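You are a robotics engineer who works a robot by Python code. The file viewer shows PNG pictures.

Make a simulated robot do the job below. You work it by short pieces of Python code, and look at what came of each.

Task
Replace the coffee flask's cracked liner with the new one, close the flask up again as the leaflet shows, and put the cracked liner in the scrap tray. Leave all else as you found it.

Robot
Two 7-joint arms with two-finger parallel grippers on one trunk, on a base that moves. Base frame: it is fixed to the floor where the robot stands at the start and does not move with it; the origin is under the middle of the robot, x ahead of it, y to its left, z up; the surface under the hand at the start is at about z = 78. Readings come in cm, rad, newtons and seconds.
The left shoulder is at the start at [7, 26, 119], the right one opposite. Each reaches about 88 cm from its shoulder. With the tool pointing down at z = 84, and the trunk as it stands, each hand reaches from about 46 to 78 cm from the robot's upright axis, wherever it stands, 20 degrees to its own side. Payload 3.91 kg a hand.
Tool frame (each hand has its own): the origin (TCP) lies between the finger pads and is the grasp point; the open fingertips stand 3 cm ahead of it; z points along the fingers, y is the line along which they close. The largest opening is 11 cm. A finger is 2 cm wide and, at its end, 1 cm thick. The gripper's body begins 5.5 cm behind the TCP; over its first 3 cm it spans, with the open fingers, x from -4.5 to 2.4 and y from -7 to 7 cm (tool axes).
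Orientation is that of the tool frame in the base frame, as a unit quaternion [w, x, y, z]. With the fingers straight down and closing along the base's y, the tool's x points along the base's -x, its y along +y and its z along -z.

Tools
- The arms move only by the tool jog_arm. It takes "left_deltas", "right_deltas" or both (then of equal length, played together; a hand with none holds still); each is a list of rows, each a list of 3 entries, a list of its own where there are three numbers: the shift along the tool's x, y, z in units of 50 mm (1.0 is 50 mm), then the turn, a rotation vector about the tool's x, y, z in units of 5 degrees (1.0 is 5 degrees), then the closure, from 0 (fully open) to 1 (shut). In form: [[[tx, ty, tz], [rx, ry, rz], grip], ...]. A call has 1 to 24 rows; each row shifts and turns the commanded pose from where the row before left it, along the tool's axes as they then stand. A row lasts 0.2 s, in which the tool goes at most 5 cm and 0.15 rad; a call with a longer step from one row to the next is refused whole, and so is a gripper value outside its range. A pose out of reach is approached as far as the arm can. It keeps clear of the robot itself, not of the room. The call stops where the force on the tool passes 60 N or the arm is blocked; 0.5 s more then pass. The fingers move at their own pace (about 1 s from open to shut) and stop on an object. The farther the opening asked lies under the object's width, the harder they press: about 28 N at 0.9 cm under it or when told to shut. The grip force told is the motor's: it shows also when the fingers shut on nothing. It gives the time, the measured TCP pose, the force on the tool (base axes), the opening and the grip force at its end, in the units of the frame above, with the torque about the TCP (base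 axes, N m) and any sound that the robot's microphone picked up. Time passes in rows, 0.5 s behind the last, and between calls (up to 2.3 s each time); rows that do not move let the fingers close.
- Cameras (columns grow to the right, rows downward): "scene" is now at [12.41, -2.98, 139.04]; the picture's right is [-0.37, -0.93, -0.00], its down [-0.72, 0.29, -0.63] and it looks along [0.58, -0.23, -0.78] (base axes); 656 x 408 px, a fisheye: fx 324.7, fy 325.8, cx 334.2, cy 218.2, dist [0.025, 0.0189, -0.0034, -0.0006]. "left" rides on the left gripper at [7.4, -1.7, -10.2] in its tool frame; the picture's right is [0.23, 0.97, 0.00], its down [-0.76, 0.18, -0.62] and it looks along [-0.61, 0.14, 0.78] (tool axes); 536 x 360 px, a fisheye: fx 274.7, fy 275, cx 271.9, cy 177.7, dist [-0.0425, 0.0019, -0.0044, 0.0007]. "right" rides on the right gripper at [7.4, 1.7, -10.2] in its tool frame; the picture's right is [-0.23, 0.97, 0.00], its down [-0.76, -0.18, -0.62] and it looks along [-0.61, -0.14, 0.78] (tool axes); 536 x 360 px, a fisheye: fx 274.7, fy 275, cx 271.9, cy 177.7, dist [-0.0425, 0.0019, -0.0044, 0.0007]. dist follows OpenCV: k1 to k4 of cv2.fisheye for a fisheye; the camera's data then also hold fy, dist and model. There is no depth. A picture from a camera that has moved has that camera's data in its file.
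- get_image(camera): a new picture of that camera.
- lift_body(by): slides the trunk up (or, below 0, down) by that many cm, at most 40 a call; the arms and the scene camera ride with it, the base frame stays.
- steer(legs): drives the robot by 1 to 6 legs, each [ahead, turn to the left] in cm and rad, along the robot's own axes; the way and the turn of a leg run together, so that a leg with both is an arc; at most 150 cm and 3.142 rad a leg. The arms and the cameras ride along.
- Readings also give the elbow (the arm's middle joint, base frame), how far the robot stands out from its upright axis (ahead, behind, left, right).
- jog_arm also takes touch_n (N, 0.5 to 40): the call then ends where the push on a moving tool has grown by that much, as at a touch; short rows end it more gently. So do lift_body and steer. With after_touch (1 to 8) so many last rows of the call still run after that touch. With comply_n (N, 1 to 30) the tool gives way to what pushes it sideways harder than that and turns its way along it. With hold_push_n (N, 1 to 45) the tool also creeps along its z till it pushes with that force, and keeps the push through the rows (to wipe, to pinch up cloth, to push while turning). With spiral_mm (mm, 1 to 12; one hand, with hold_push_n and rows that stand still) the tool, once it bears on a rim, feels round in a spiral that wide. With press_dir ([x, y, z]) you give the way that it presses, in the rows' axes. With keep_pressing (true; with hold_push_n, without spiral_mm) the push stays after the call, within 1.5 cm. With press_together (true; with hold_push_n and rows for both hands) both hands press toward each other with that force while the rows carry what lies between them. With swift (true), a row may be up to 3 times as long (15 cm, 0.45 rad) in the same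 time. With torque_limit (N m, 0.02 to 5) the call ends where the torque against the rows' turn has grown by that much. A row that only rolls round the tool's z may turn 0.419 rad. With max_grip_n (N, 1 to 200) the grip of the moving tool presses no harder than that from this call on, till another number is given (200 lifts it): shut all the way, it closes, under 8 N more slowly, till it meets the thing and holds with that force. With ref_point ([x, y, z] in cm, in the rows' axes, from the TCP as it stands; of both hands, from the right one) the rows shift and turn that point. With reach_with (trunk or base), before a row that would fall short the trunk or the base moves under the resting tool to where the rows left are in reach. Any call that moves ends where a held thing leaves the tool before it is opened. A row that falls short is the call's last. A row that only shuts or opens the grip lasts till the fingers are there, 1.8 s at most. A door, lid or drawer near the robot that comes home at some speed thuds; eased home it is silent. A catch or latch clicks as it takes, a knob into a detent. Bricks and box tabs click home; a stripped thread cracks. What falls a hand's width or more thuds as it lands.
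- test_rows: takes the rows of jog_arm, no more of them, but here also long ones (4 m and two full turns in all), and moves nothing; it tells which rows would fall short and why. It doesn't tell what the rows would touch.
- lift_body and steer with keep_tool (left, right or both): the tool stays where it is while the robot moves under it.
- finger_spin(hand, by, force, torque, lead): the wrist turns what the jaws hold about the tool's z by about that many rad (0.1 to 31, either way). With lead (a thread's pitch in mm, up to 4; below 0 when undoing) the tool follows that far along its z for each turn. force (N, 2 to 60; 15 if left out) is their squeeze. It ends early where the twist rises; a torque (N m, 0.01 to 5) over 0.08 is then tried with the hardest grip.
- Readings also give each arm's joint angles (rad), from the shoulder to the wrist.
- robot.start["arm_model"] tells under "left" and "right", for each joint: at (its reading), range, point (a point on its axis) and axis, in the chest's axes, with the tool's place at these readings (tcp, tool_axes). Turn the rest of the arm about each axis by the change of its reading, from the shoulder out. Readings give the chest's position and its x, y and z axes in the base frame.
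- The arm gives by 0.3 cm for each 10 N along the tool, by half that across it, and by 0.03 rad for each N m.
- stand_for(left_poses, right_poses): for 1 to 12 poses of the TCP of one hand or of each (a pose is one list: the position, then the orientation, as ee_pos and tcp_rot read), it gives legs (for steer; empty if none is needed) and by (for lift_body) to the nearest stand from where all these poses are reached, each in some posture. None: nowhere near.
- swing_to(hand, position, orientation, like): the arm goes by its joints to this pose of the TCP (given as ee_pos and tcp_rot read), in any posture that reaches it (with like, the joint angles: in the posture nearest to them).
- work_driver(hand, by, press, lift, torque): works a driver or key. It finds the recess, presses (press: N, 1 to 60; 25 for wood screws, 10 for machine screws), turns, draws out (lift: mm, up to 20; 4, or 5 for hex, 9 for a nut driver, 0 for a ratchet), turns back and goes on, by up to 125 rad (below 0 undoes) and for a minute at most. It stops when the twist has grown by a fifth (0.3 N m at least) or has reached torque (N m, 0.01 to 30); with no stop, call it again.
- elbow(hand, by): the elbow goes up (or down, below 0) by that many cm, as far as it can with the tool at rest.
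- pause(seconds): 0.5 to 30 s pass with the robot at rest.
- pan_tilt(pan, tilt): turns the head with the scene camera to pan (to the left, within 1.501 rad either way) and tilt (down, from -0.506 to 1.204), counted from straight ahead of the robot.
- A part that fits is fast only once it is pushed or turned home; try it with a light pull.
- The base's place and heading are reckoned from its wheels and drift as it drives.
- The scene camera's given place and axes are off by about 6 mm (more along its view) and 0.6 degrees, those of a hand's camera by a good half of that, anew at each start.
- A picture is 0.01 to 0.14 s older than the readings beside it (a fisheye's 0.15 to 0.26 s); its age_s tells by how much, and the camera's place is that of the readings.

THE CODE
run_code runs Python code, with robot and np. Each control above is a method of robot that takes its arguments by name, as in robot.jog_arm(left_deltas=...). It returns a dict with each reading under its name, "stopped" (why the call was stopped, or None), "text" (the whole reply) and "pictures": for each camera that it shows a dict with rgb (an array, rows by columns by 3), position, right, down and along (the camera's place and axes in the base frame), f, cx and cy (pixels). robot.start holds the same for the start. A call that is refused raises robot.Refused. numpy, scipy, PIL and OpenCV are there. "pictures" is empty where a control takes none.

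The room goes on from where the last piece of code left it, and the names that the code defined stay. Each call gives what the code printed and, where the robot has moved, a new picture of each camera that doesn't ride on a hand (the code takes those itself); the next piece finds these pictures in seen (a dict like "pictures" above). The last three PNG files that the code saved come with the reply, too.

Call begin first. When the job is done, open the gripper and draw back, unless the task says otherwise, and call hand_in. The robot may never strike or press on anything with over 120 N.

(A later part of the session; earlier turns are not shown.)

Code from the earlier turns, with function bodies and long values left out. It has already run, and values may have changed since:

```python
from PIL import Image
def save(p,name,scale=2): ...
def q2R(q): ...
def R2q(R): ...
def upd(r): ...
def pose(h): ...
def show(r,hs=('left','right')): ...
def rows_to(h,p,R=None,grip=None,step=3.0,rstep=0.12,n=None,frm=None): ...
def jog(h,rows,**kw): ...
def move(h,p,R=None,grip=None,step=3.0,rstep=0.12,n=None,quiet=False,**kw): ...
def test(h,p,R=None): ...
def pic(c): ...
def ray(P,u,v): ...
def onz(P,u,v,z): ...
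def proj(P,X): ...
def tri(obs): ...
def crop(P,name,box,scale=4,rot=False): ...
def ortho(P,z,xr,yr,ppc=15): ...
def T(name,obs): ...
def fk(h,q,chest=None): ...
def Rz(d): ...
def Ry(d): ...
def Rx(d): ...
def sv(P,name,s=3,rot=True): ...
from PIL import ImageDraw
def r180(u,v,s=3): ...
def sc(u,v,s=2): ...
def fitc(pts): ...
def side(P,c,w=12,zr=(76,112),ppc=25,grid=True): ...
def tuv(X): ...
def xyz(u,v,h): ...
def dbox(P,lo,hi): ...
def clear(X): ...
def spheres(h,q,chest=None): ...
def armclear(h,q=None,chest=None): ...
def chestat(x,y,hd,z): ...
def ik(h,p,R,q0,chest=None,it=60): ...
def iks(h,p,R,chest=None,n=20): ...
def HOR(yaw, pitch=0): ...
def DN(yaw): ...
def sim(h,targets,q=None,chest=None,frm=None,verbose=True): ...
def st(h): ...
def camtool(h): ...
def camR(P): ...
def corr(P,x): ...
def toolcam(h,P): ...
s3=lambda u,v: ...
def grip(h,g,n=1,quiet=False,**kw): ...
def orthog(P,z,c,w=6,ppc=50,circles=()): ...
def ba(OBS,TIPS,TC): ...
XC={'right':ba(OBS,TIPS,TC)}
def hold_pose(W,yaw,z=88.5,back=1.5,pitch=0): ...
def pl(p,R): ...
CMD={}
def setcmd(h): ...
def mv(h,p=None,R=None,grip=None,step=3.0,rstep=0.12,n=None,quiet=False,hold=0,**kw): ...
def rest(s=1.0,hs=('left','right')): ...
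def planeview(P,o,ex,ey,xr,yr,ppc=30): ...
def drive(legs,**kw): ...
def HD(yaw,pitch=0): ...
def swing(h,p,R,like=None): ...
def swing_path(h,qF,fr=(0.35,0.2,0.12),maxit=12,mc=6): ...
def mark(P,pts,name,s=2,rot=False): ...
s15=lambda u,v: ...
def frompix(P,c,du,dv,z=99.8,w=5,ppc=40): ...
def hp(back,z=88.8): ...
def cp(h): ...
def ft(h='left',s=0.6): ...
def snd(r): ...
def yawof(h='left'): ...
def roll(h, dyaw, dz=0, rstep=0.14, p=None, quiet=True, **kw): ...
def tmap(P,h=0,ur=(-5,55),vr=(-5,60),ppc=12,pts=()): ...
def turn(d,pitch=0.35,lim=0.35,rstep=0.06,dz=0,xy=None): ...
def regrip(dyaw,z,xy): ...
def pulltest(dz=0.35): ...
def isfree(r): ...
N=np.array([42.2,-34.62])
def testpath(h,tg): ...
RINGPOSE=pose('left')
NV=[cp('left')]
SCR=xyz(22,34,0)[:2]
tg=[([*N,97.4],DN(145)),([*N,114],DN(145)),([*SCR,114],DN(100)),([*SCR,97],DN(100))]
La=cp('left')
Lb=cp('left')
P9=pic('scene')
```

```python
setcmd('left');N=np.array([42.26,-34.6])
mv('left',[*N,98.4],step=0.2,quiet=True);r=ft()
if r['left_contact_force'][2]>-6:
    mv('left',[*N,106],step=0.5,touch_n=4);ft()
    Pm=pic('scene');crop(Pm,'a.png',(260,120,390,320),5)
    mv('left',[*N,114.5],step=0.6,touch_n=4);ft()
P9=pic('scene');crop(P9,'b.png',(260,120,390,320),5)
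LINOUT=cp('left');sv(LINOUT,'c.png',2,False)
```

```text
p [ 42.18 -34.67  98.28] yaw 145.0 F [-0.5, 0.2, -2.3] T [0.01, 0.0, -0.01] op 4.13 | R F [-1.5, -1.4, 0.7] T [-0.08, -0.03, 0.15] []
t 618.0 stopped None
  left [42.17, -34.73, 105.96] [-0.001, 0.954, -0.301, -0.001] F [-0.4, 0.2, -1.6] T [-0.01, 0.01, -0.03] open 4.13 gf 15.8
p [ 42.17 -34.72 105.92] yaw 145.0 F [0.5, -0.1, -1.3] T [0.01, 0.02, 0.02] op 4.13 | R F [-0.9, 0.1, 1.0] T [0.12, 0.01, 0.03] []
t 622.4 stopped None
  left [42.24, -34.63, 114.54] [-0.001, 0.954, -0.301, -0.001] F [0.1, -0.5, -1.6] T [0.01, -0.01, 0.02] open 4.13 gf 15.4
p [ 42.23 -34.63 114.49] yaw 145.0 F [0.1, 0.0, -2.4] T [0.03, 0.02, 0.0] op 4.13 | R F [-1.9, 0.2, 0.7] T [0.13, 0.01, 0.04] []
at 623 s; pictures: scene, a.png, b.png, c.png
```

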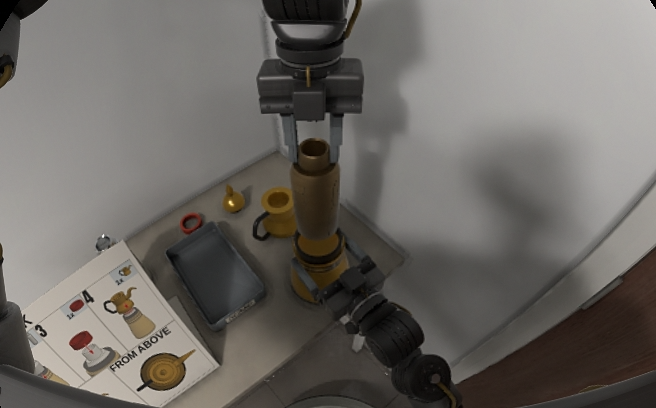

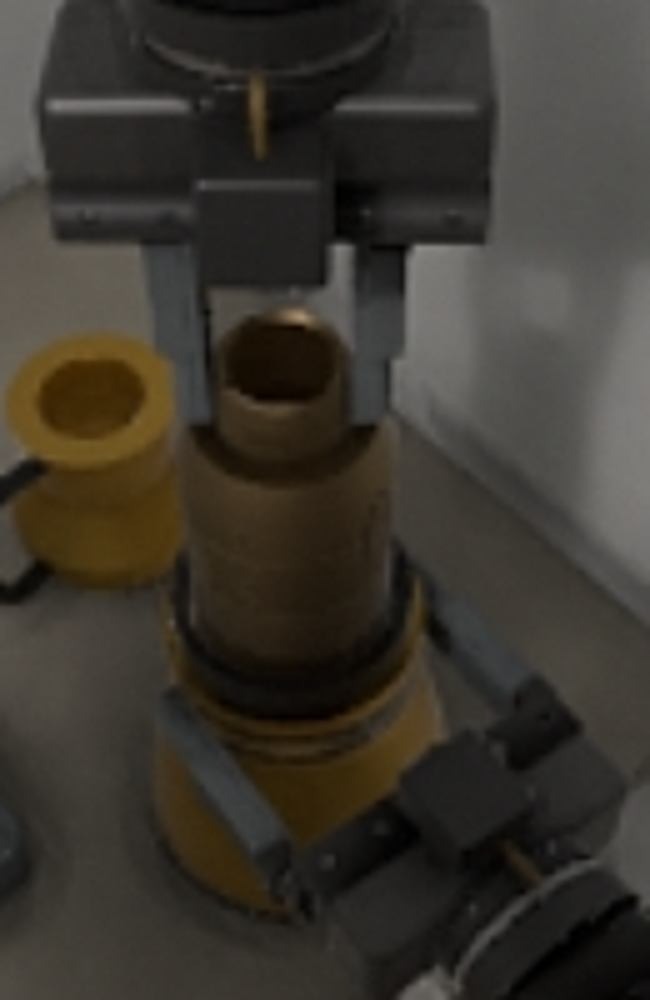

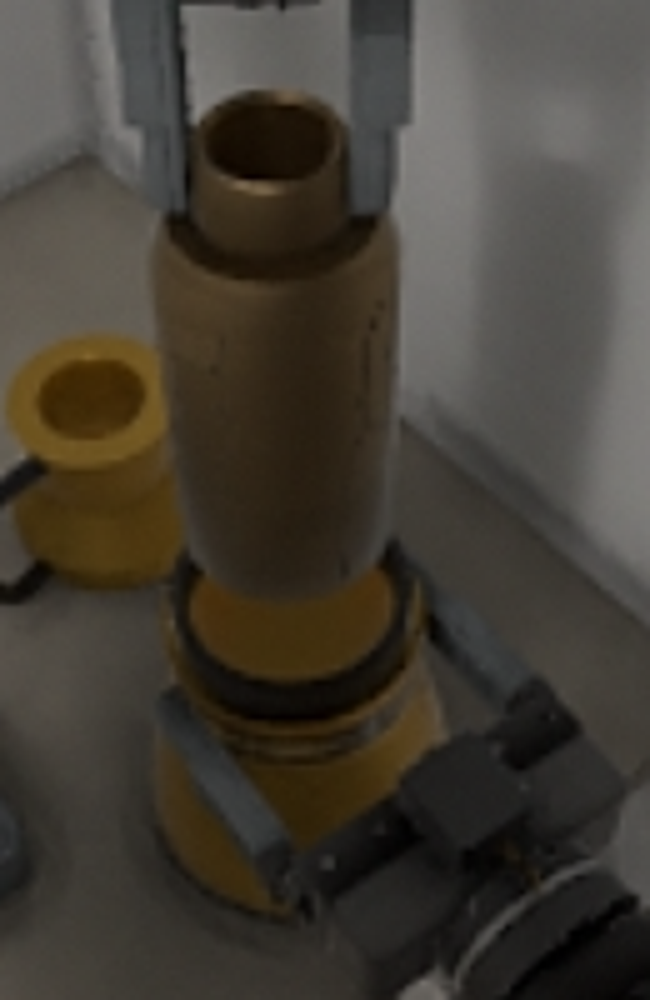

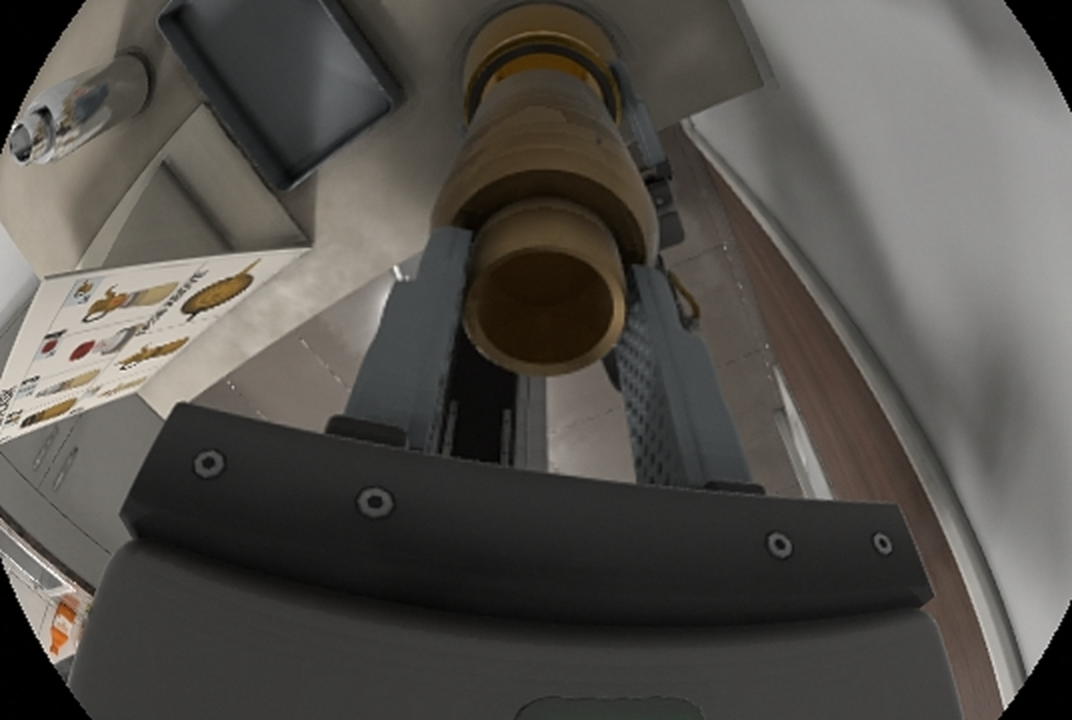

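```python
PLINOUT=P9
mv('left',[*SCR,114.5],DN(100),step=1.5,rstep=0.08);st('left')
mv('left',[*SCR,100],step=1.0,touch_n=4);st('left')
La=cp('left');sv(La,'a.png',2,False)
mv('left',[*SCR,96.2],step=0.18,touch_n=3);ft()
P9=pic('scene');crop(P9,'b.png',(140,170,300,350),5)
Lb=cp('left');sv(Lb,'c.png',2,False)
```

```text
t 626.5 stopped None
  left [53.29, -16.18, 114.44] [0.002, 0.766, -0.643, 0.001] F [-0.4, 0.6, -0.9] T [0.0, -0.03, 0.01] open 4.13 gf 15.7
  q [2.45, 0.572, -2.044, 2.082, -1.253, 0.649, -0.918] elbow [53.12, 8.67, 143.57] {'rwall': 24.2, 'bwall': 15.6, 'table': 33.3, 'leaf': 12.1} []
t 632.7 stopped None
  left [53.21, -16.32, 99.75] [0.002, 0.766, -0.643, 0.001] F [-0.1, 0.0, -1.6] T [0.0, 0.01, 0.02] open 4.13 gf 16.0
  q [2.147, 0.578, -2.126, 2.204, -1.115, 0.258, -0.805] elbow [58.59, 5.06, 135.37] {'rwall': 24.1, 'bwall': 10.6, 'table': 18.8, 'leaf': 6.3} []
t 637.5 stopped stopped in row 21 (left hand): the force on the tool changed by as much as was asked; the commanded pose now lies on the row's line, as far along as the tool got
  left [53.2, -16.24, 96.48] [0.002, 0.766, -0.643, 0.001] F [-0.5, 0.4, -2.5] T [0.0, 0.01, -0.01] open 4.13 gf 16.0
p [ 53.21 -16.24  96.49] yaw 100.0 F [-0.1, 0.5, -2.1] T [-0.02, 0.01, -0.02] op 4.13 | R F [-0.7, -0.5, 1.0] T [-0.14, -0.11, 0.09] []
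at 638 s; pictures: scene, a.png, b.png, c.png
```

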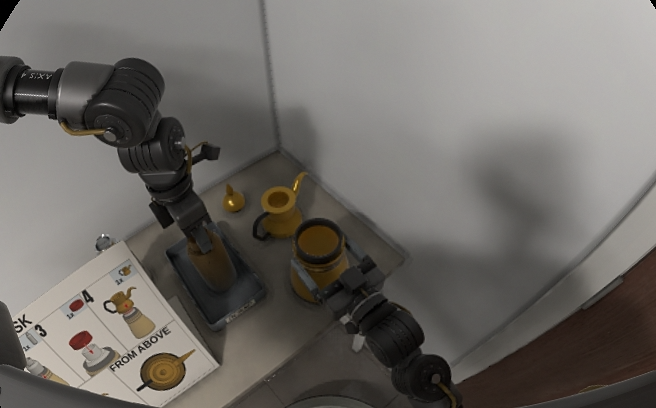

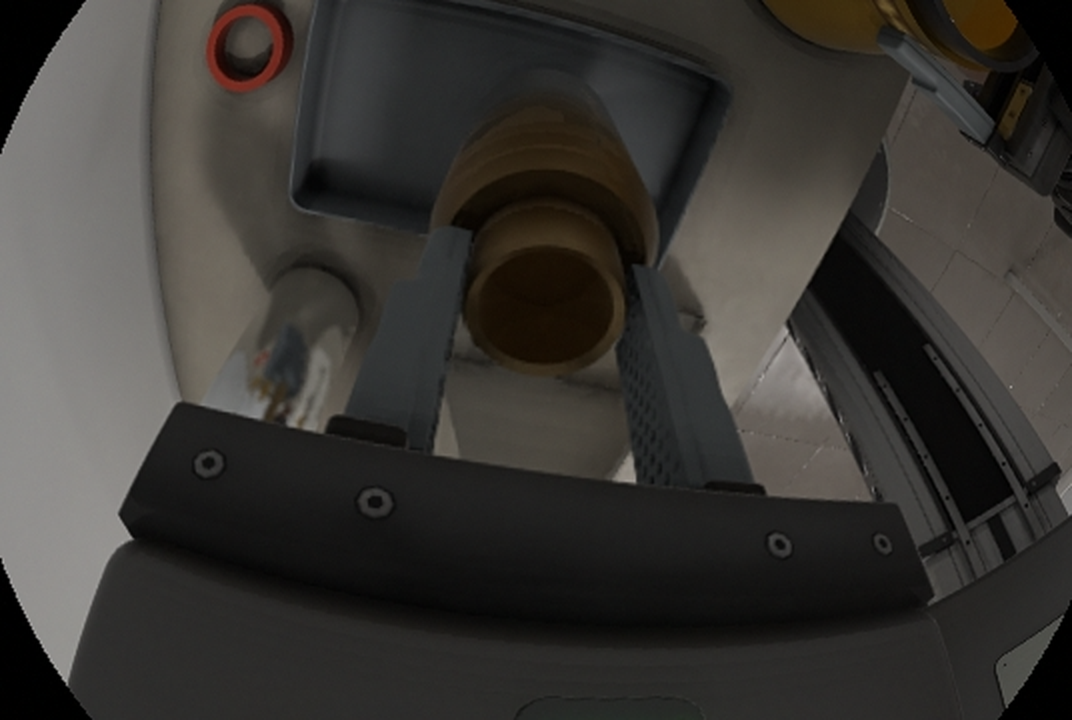

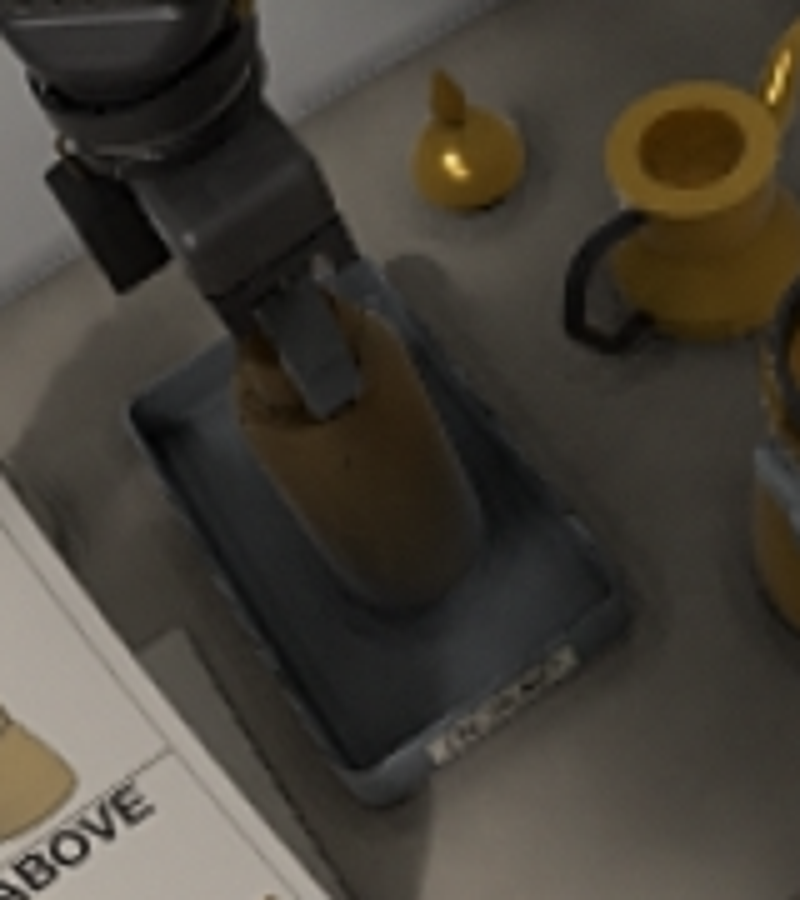

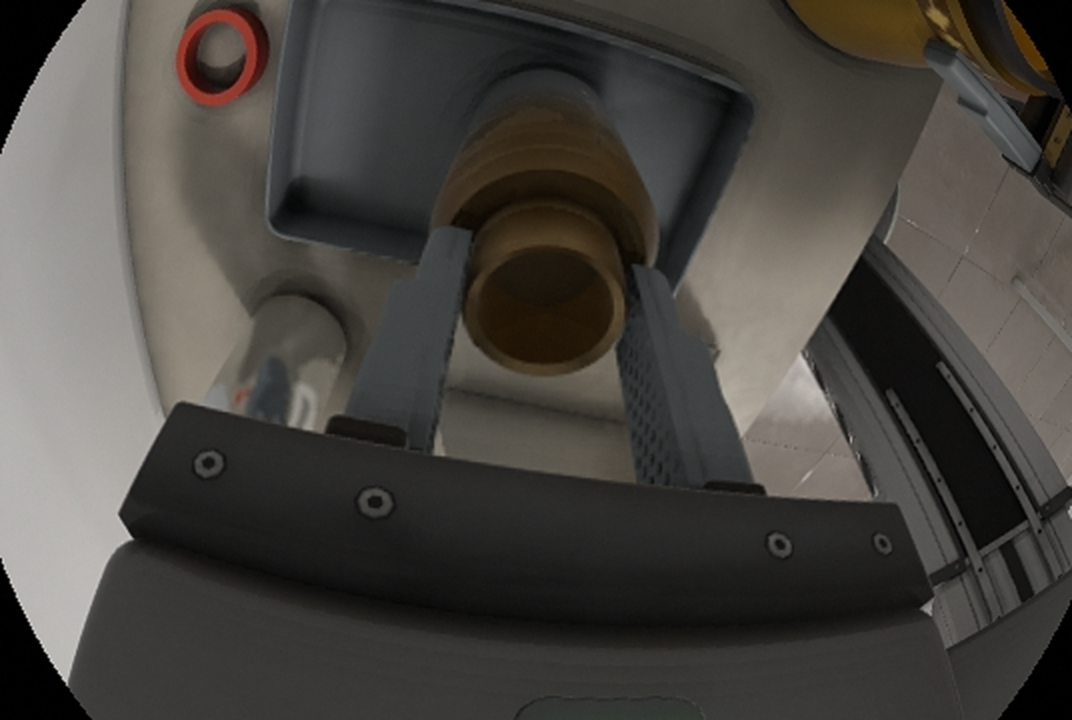

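```python
ok=False
for k in range(8):
    mv('left',CMD['left'][0]-[0,0,0.1],n=1,quiet=True);r=ft()
    if r['left_contact_force'][2]>0.0: ok=True;break
if ok:
    SCRPOSE=pose('left')
    grip('left',0.42);La=cp('left')
    setcmd('left');mv('left',SCRPOSE[0]+[0,0,5],step=0.6,quiet=True)
    mv('left',SCRPOSE[0]+[0,0,14],step=1.5)
    Lb=cp('left')
    Image.fromarray(np.hstack([P['rgb'][:240,130:400] for P in (La,Lb)])).resize((1620,720),Image.LANCZOS).save('a.png')
    sv(Lb,'c.png',2,False);NV.append(Lb)
```

```text
p [ 53.22 -16.25  96.46] yaw 100.0 F [-0.2, 0.2, -0.3] T [-0.01, 0.04, 0.02] op 4.13 | R F [-0.4, -0.6, 0.5] T [-0.2, 0.02, -0.14] []
p [ 53.21 -16.26  96.46] yaw 100.0 F [0.6, 0.1, 2.9] T [0.06, 0.02, -0.03] op 4.13 | R F [0.0, 0.4, -0.1] T [-0.16, 0.08, -0.12] []
t 641.2 stopped None
  left [53.23, -16.23, 96.47] [0.002, 0.766, -0.643, 0.001] F [-0.3, -0.1, -0.2] T [0.01, 0.01, -0.01] open 6.29 gf 0.0
t 644.9 stopped None
  left [53.35, -16.39, 110.43] [0.002, 0.766, -0.643, 0.001] F [-0.4, 0.0, 0.6] T [-0.01, -0.04, 0.02] open 6.29 gf 0.0
at 645 s; pictures: scene, a.png, c.png
```

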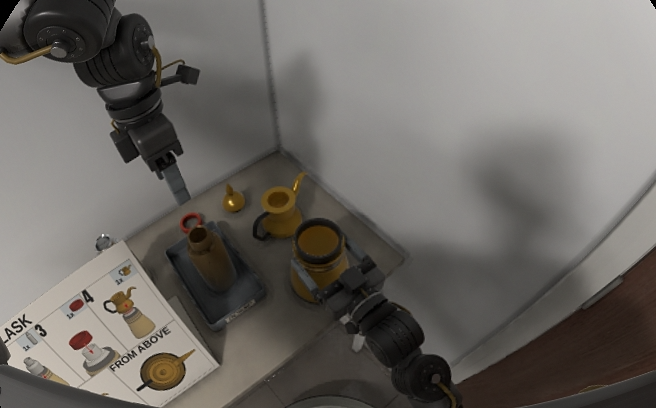

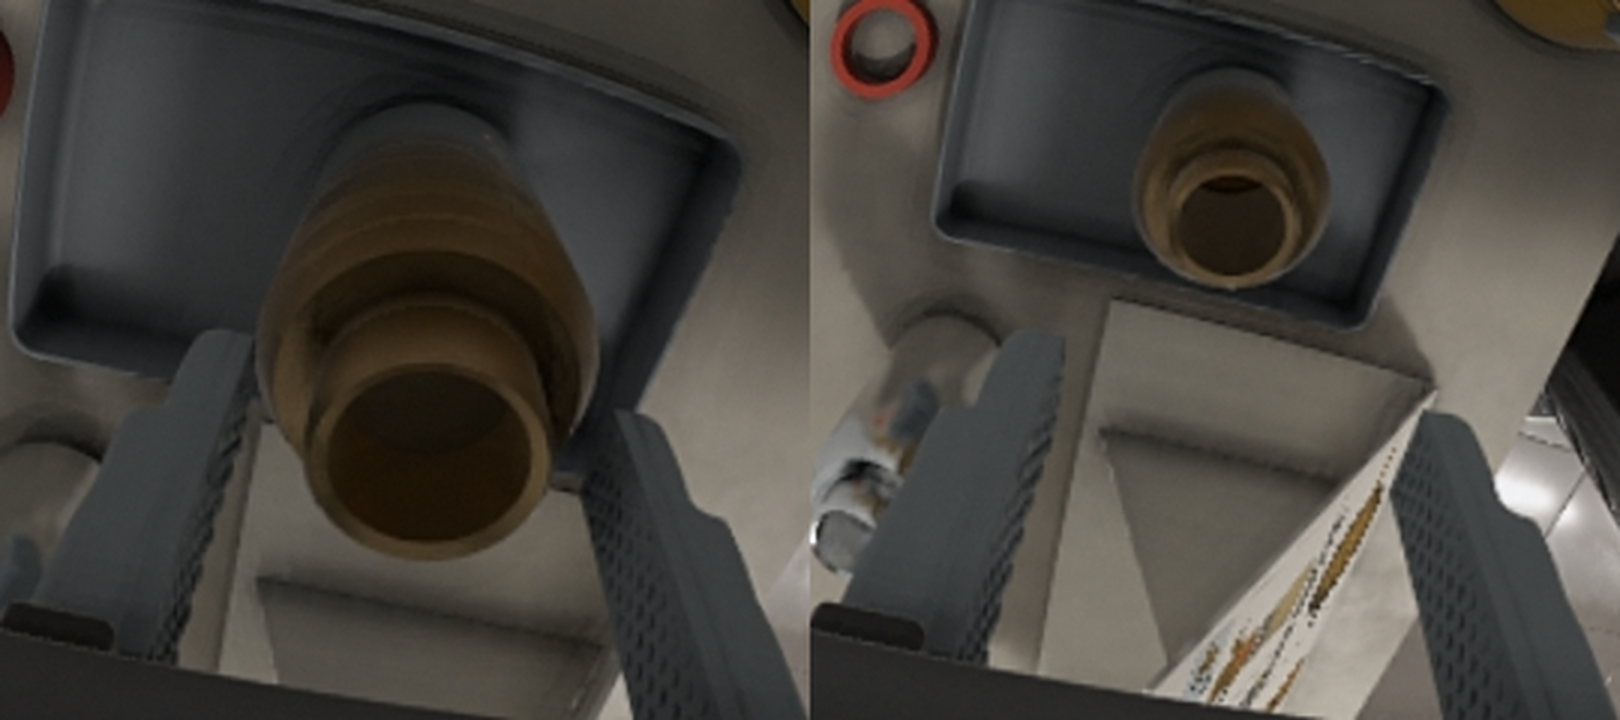

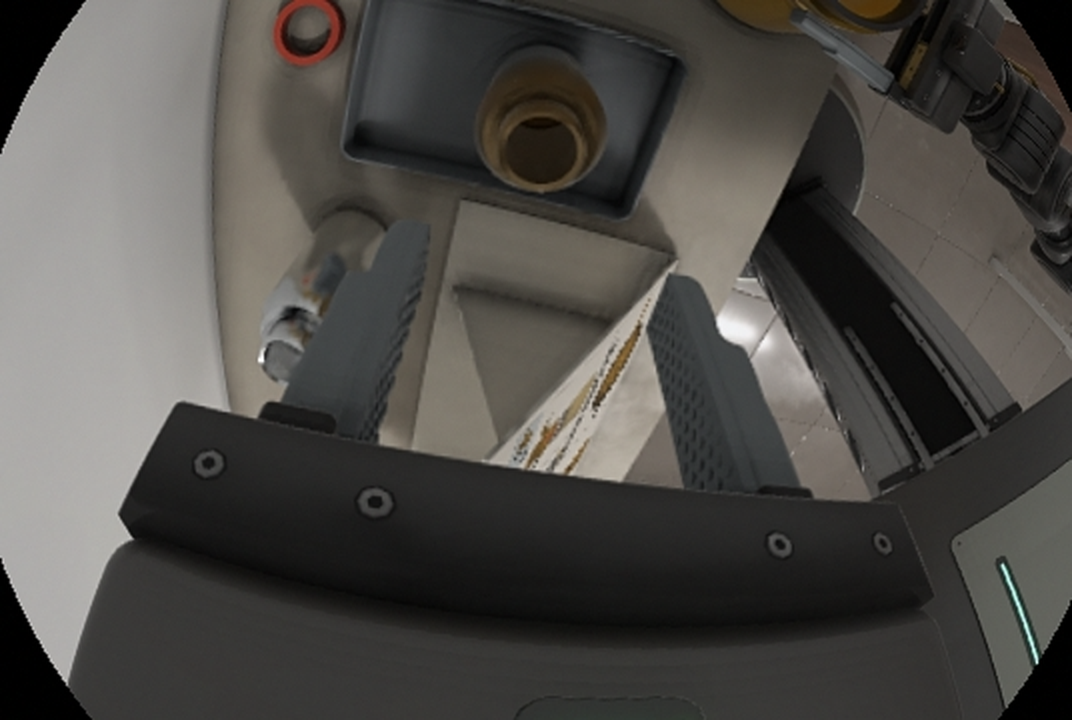

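```python
NL=xyz(34.6,50.6,0)[:2];print(NL)
tg=[([63,-12,110],DN(100)),([*NL,110],DN(100)),([*NL,96],DN(100))]
setcmd('left');sim('left',tg);testpath('left',tg)
```

```text
[64.02  1.59]
[ 63. -12. 110.] True [ 2.36  0.68 -2.2   1.88 -1.31  0.53 -1.28] {'rwall': 25.1, 'bwall': 7.9, 'table': 29.0, 'leaf': 7.9} elbow [ 56.05  11.4  139.24]
[ 64.02   1.59 110.  ] True [ 2.57  0.98 -2.36  2.   -1.47  0.49 -1.53] {'rwall': 30.6, 'bwall': 5.5, 'table': 29.0, 'leaf': 6.5} elbow [ 53.51  23.48 136.53]
[64.02  1.59 96.  ] True [ 2.27  1.05 -2.42  2.07 -1.22  0.18 -1.45] {'rwall': 40.6, 'bwall': 5.5, 'table': 15.0, 'leaf': 6.0} elbow [ 56.92  23.02 129.9 ]
every row is in reach
at 645 s; pictures: scene
```

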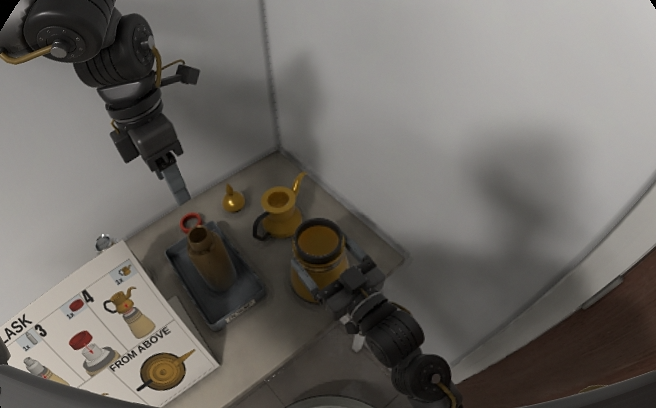

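```python
mv('left',[63,-12,110],DN(100),step=2.0,quiet=True)
mv('left',[*NL,110],step=2.0,hold=2);st('left')
Na=cp('left')
mv('left',[*NL,101],step=1.5,hold=2,touch_n=4);st('left')
Nb=cp('left');sv(Nb,'c.png',2,False)
Image.fromarray(np.hstack([orthog(P,95.1,NL,5,60,(2.08,)) for P in (Na,Nb)])).save('a.png')
```

```text
t 648.6 stopped None
  left [63.94, 1.48, 109.91] [-0.001, 0.766, -0.643, 0.0] F [0.4, -1.1, -0.3] T [-0.01, -0.01, -0.04] open 6.29 gf 0.1
  q [2.599, 0.969, -2.412, 2.005, -1.428, 0.494, -1.518] elbow [53.29, 22.9, 137.11] {'rwall': 40.6, 'bwall': 5.7, 'table': 29.1, 'leaf': 7.4} []
t 652.7 stopped None
  left [63.91, 1.65, 101.02] [-0.002, 0.766, -0.643, 0.0] F [0.3, -0.5, 0.1] T [-0.03, -0.01, 0.04] open 6.29 gf 0.2
  q [2.416, 1.03, -2.445, 2.072, -1.288, 0.293, -1.456] elbow [55.37, 22.95, 132.89] {'rwall': 40.6, 'bwall': 5.5, 'table': 19.9, 'leaf': 6.7} []
at 653 s; pictures: scene, c.png, a.png
```

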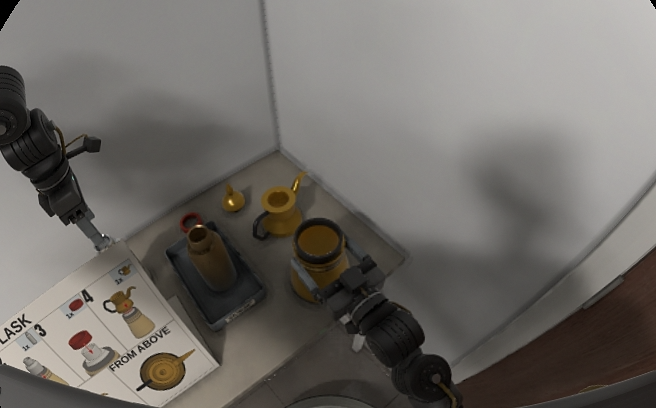

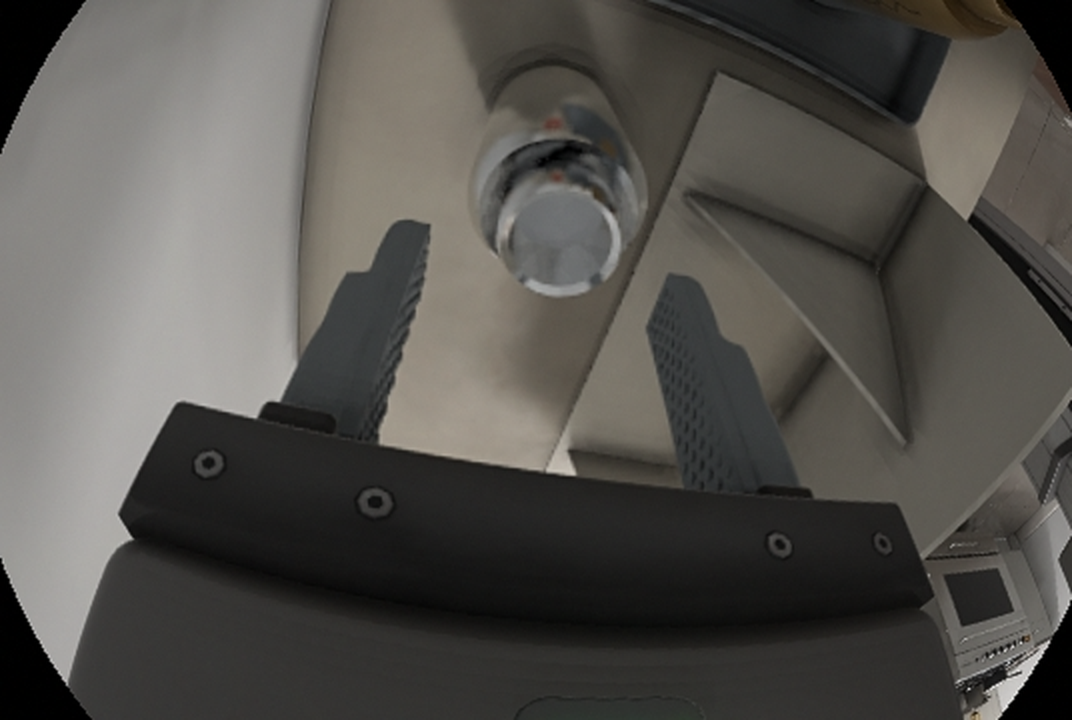

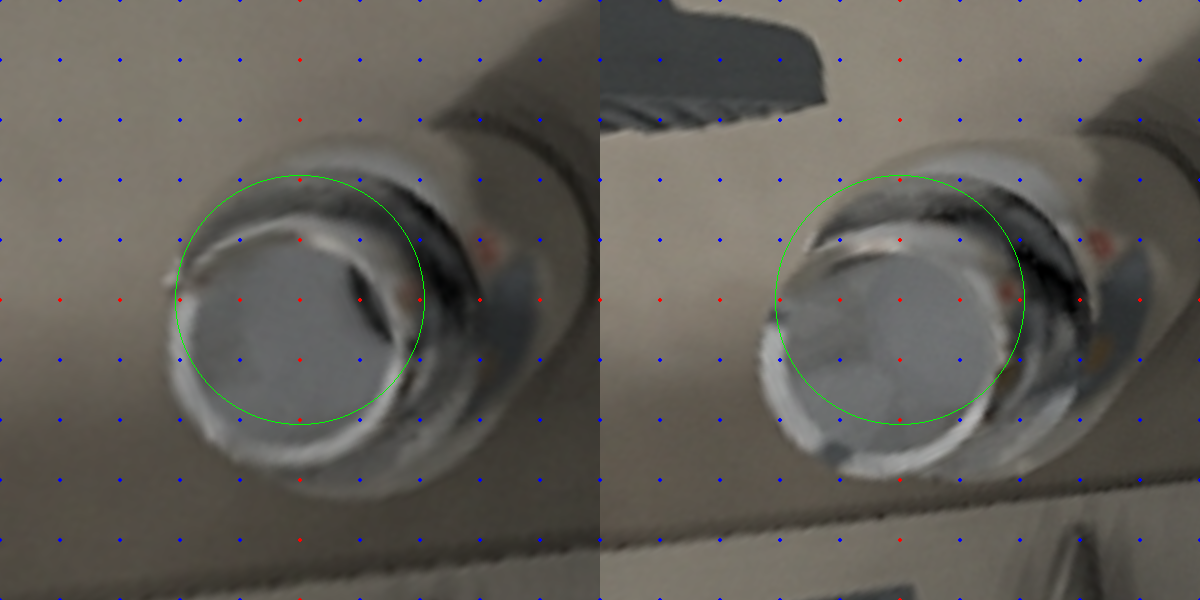

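```python
NL=np.array([63.2,1.8])
setcmd('left');mv('left',[*NL,98.5],DN(100),step=0.7,hold=2,quiet=True)
setcmd('left');mv('left',[*NL,96.3],DN(100),step=0.35,hold=2,touch_n=3)
Nc=cp('left')
def toolortho(P,zt,w=4,ppc=70,circles=(),h='left'):
    # view of the plane z_tool=zt in tool axes; image right=+y_tool, image up=+x_tool
    Q=corr(toolcam(h,P),XC[h]);Q['rgb']=P['rgb']
    im=Image.fromarray(planeview(Q,np.array([0,0,zt]),np.array([0,1.,0]),np.array([-1.,0,0]),(-w,w),(-w,w),ppc));dr=ImageDraw.Draw(im)
    for r in circles: dr.ellipse([(w-r)*ppc,(w-r)*ppc,(w+r)*ppc,(w+r)*ppc],outline=(0,255,0))
    return np.array(im)
Image.fromarray(np.hstack([toolortho(LINOUT,1.05,circles=(2.08,1.7)),toolortho(Nc,1.15,circles=(2.08,1.7))])).save('a.png');sv(Nc,'c.png',2,False)
```

```text
t 656.0 stopped None
  left [63.09, 1.79, 96.21] [0.004, 0.766, -0.643, 0.0] F [0.0, -0.1, -0.7] T [0.0, -0.01, -0.02] open 6.29 gf 0.1
at 656 s; pictures: scene, a.png, c.png
```

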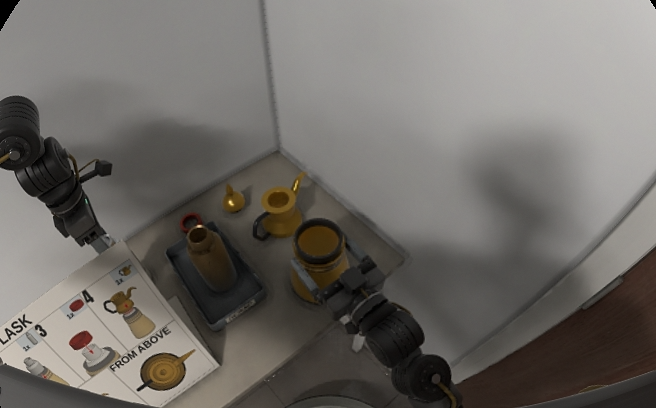

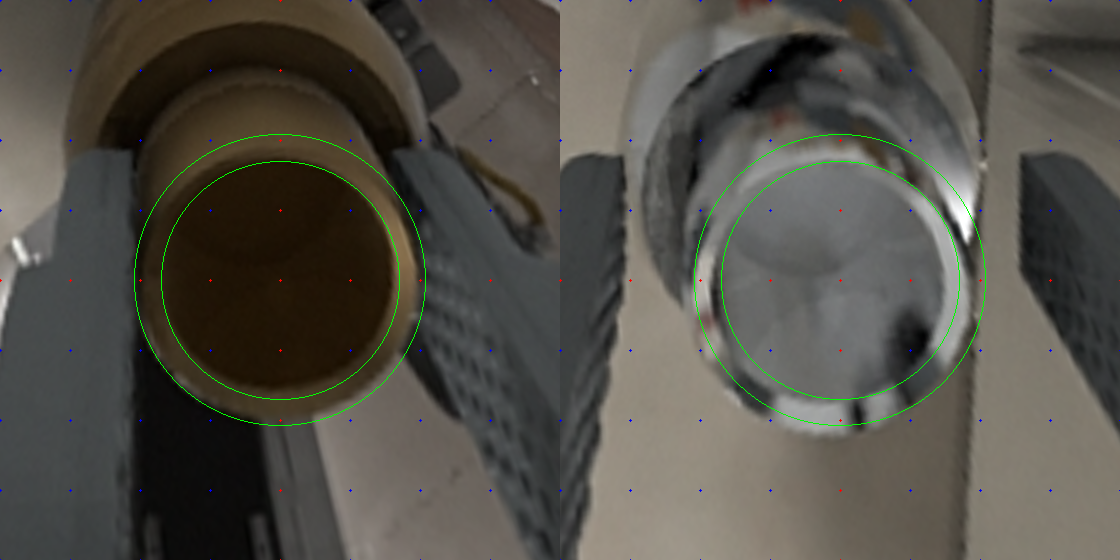

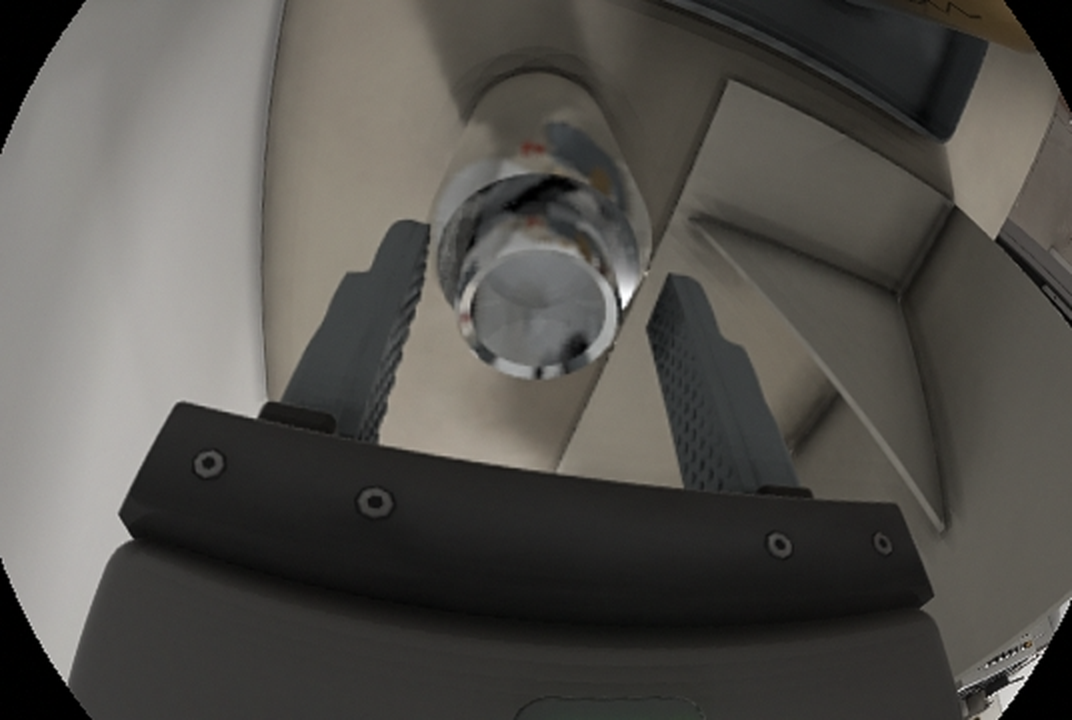

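```python
setcmd('left');p,R=CMD['left']
mv('left',p+R.apply([-0.16,-0.13,0]),DN(100),n=2,hold=2,quiet=True)
grip('left',1.0,max_grip_n=4);ft()
grip('left',1.0,max_grip_n=20);ft()
NEWGRIP=pose('left');Nd=cp('left')
setcmd('left');mv('left',NEWGRIP[0]+[0,0,2],step=0.3,quiet=True);ft()
Ne=cp('left')
Image.fromarray(np.hstack([toolortho(P,1.1,circles=(2.08,1.7),ppc=60) for P in (LINOUT,Nd,Ne)])).save('a.png')
Image.fromarray(np.hstack([P['rgb'][:240,170:380] for P in (LINOUT,Ne)])).resize((1260,720),Image.LANCZOS).save('b.png')
```

```text
t 659.5 stopped None
  left [63.21, 1.94, 96.21] [-0.001, 0.766, -0.643, -0.001] F [1.0, 0.0, 0.8] T [0.02, -0.01, 0.0] open 4.14 gf 4.8
p [63.21  1.94 96.21] yaw 100.0 F [0.4, 0.5, -0.2] T [0.02, -0.02, -0.01] op 4.14 | R F [-0.5, -1.8, 0.5] T [-0.16, -0.13, -0.01] []
t 660.6 stopped None
  left [63.22, 1.94, 96.21] [0.0, 0.766, -0.643, -0.001] F [0.3, 0.8, 0.7] T [0.0, -0.02, -0.01] open 4.09 gf 18.3
p [63.22  1.94 96.21] yaw 100.0 F [0.1, 0.1, 0.2] T [0.02, 0.04, -0.02] op 4.09 | R F [-0.1, 0.0, 0.3] T [-0.22, -0.07, -0.06] []
p [63.34  1.82 98.22] yaw 100.0 F [-0.3, -0.3, -2.0] T [0.0, 0.01, -0.02] op 4.09 | R F [-2.3, 0.0, 1.4] T [0.16, 0.05, 0.15] []
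at 664 s; pictures: scene, a.png, b.png
```

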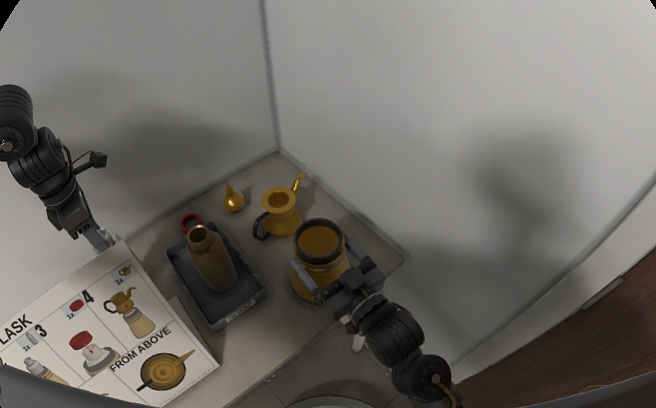

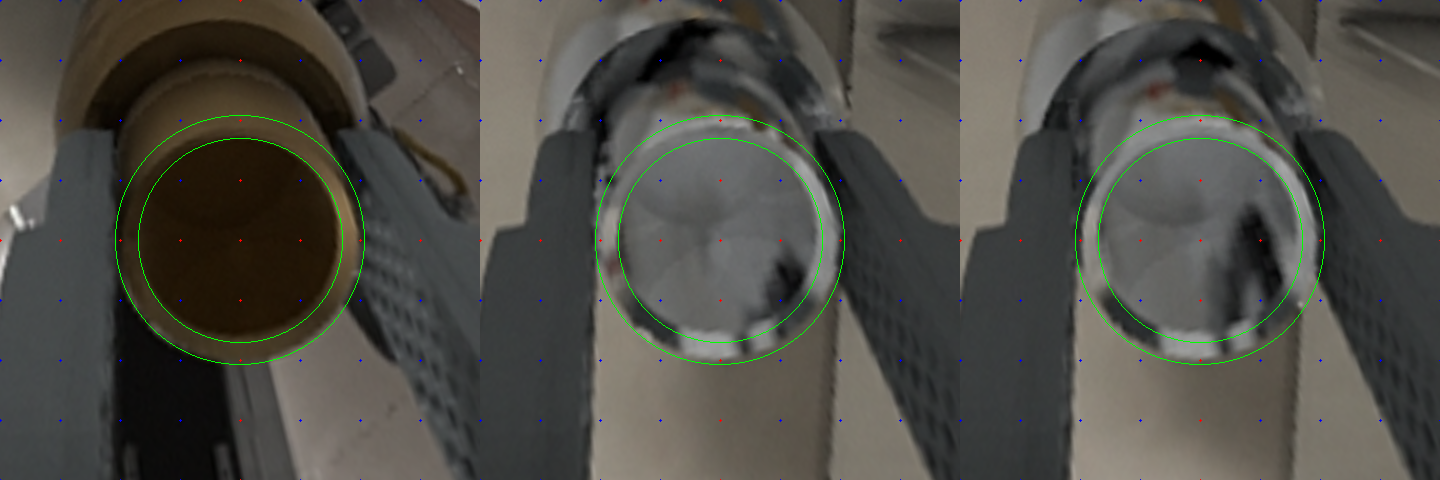

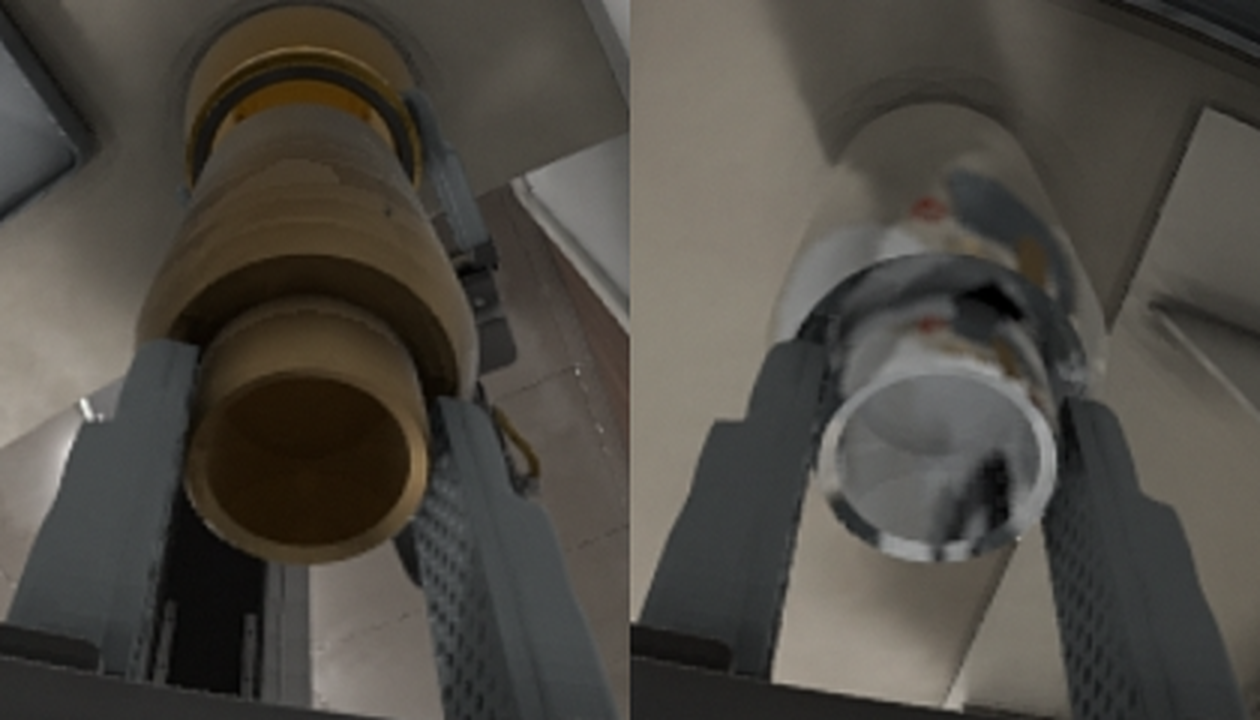

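```python
p=CMD['left'][0]
tg=[([p[0],p[1],116],DN(100)),([64,-14,116],DN(100)),([56,-29,116],DN(120)),([*N,115],DN(145))]
sim('left',tg);testpath('left',tg)
for pp,R in tg:
    r=mv('left',pp,R,step=1.3,rstep=0.06,quiet=True);st('left')
    if r['stopped']:break
rest(0.8,('left',));setcmd('left')
mv('left',[42.24,-34.63,114.5],DN(145),n=2,hold=3)
P9=pic('scene');Nf=cp('left')
Image.fromarray(np.hstack([P['rgb'][130:290,270:370] for P in (PLINOUT,P9)])).resize((1200,960),Image.LANCZOS).save('a.png')
Image.fromarray(np.hstack([P['rgb'][:120,200:345] for P in (LINOUT,Nf)])).resize((1450,600),Image.LANCZOS).save('b.png')
```

```text
[ 63.22   1.94 116.  ] True [ 2.75  0.88 -2.48  1.95 -1.46  0.64 -1.59] {'rwall': 41.1, 'bwall': 6.2, 'table': 20.8, 'leaf': 6.2} elbow [ 50.37  22.95 141.32]
[ 64. -14. 116.] True [ 2.48  0.54 -2.32  1.72 -1.28  0.71 -1.37] {'rwall': 25.1, 'bwall': 6.4, 'table': 33.3, 'leaf': 10.5} elbow [ 52.9    8.56 143.83]
[ 56. -29. 116.] True [ 2.34  0.23 -2.09  1.58 -1.27  0.75 -0.75] {'rwall': 12.3, 'bwall': 9.1, 'table': 33.3, 'leaf': 15.0} elbow [ 50.87  -4.21 143.69]
[ 42.26 -34.6  115.  ] True [ 2.29  0.07 -1.79  1.72 -1.29  0.68  0.1 ] {'rwall': 10.6, 'bwall': 19.6, 'table': 33.3, 'leaf': 19.9} elbow [ 48.11 -10.25 143.04]
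every row is in reach
  q [2.752, 0.887, -2.473, 1.948, -1.473, 0.639, -1.588] elbow [50.36, 22.79, 140.98] {'rwall': 41.0, 'bwall': 6.3, 'table': 33.4, 'leaf': 10.7} []
  q [2.478, 0.553, -2.299, 1.726, -1.299, 0.696, -1.37] elbow [53.06, 8.57, 143.46] {'rwall': 25.1, 'bwall': 7.2, 'table': 33.4, 'leaf': 13.5} []
  q [2.347, 0.234, -2.089, 1.58, -1.269, 0.742, -0.747] elbow [50.64, -4.31, 143.72] {'rwall': 12.2, 'bwall': 16.8, 'table': 33.3, 'leaf': 19.9} []
  q [2.323, 0.061, -1.845, 1.728, -1.222, 0.703, 0.115] elbow [47.07, -10.09, 144.32] {'rwall': 10.5, 'bwall': 23.6, 'table': 33.4, 'leaf': 20.7} []
t 676.9 stopped None
  left [42.23, -34.67, 115.12] [0.0, 0.953, -0.303, 0.002] F [0.6, 0.3, -1.6] T [-0.02, 0.01, 0.02] open 4.09 gf 18.7
t 677.9 stopped None
  left [42.26, -34.65, 114.39] [0.0, 0.954, -0.299, 0.001] F [-0.7, 0.1, -2.1] T [-0.01, -0.04, 0.01] open 4.09 gf 18.7
at 678 s; pictures: scene, a.png, b.png
```

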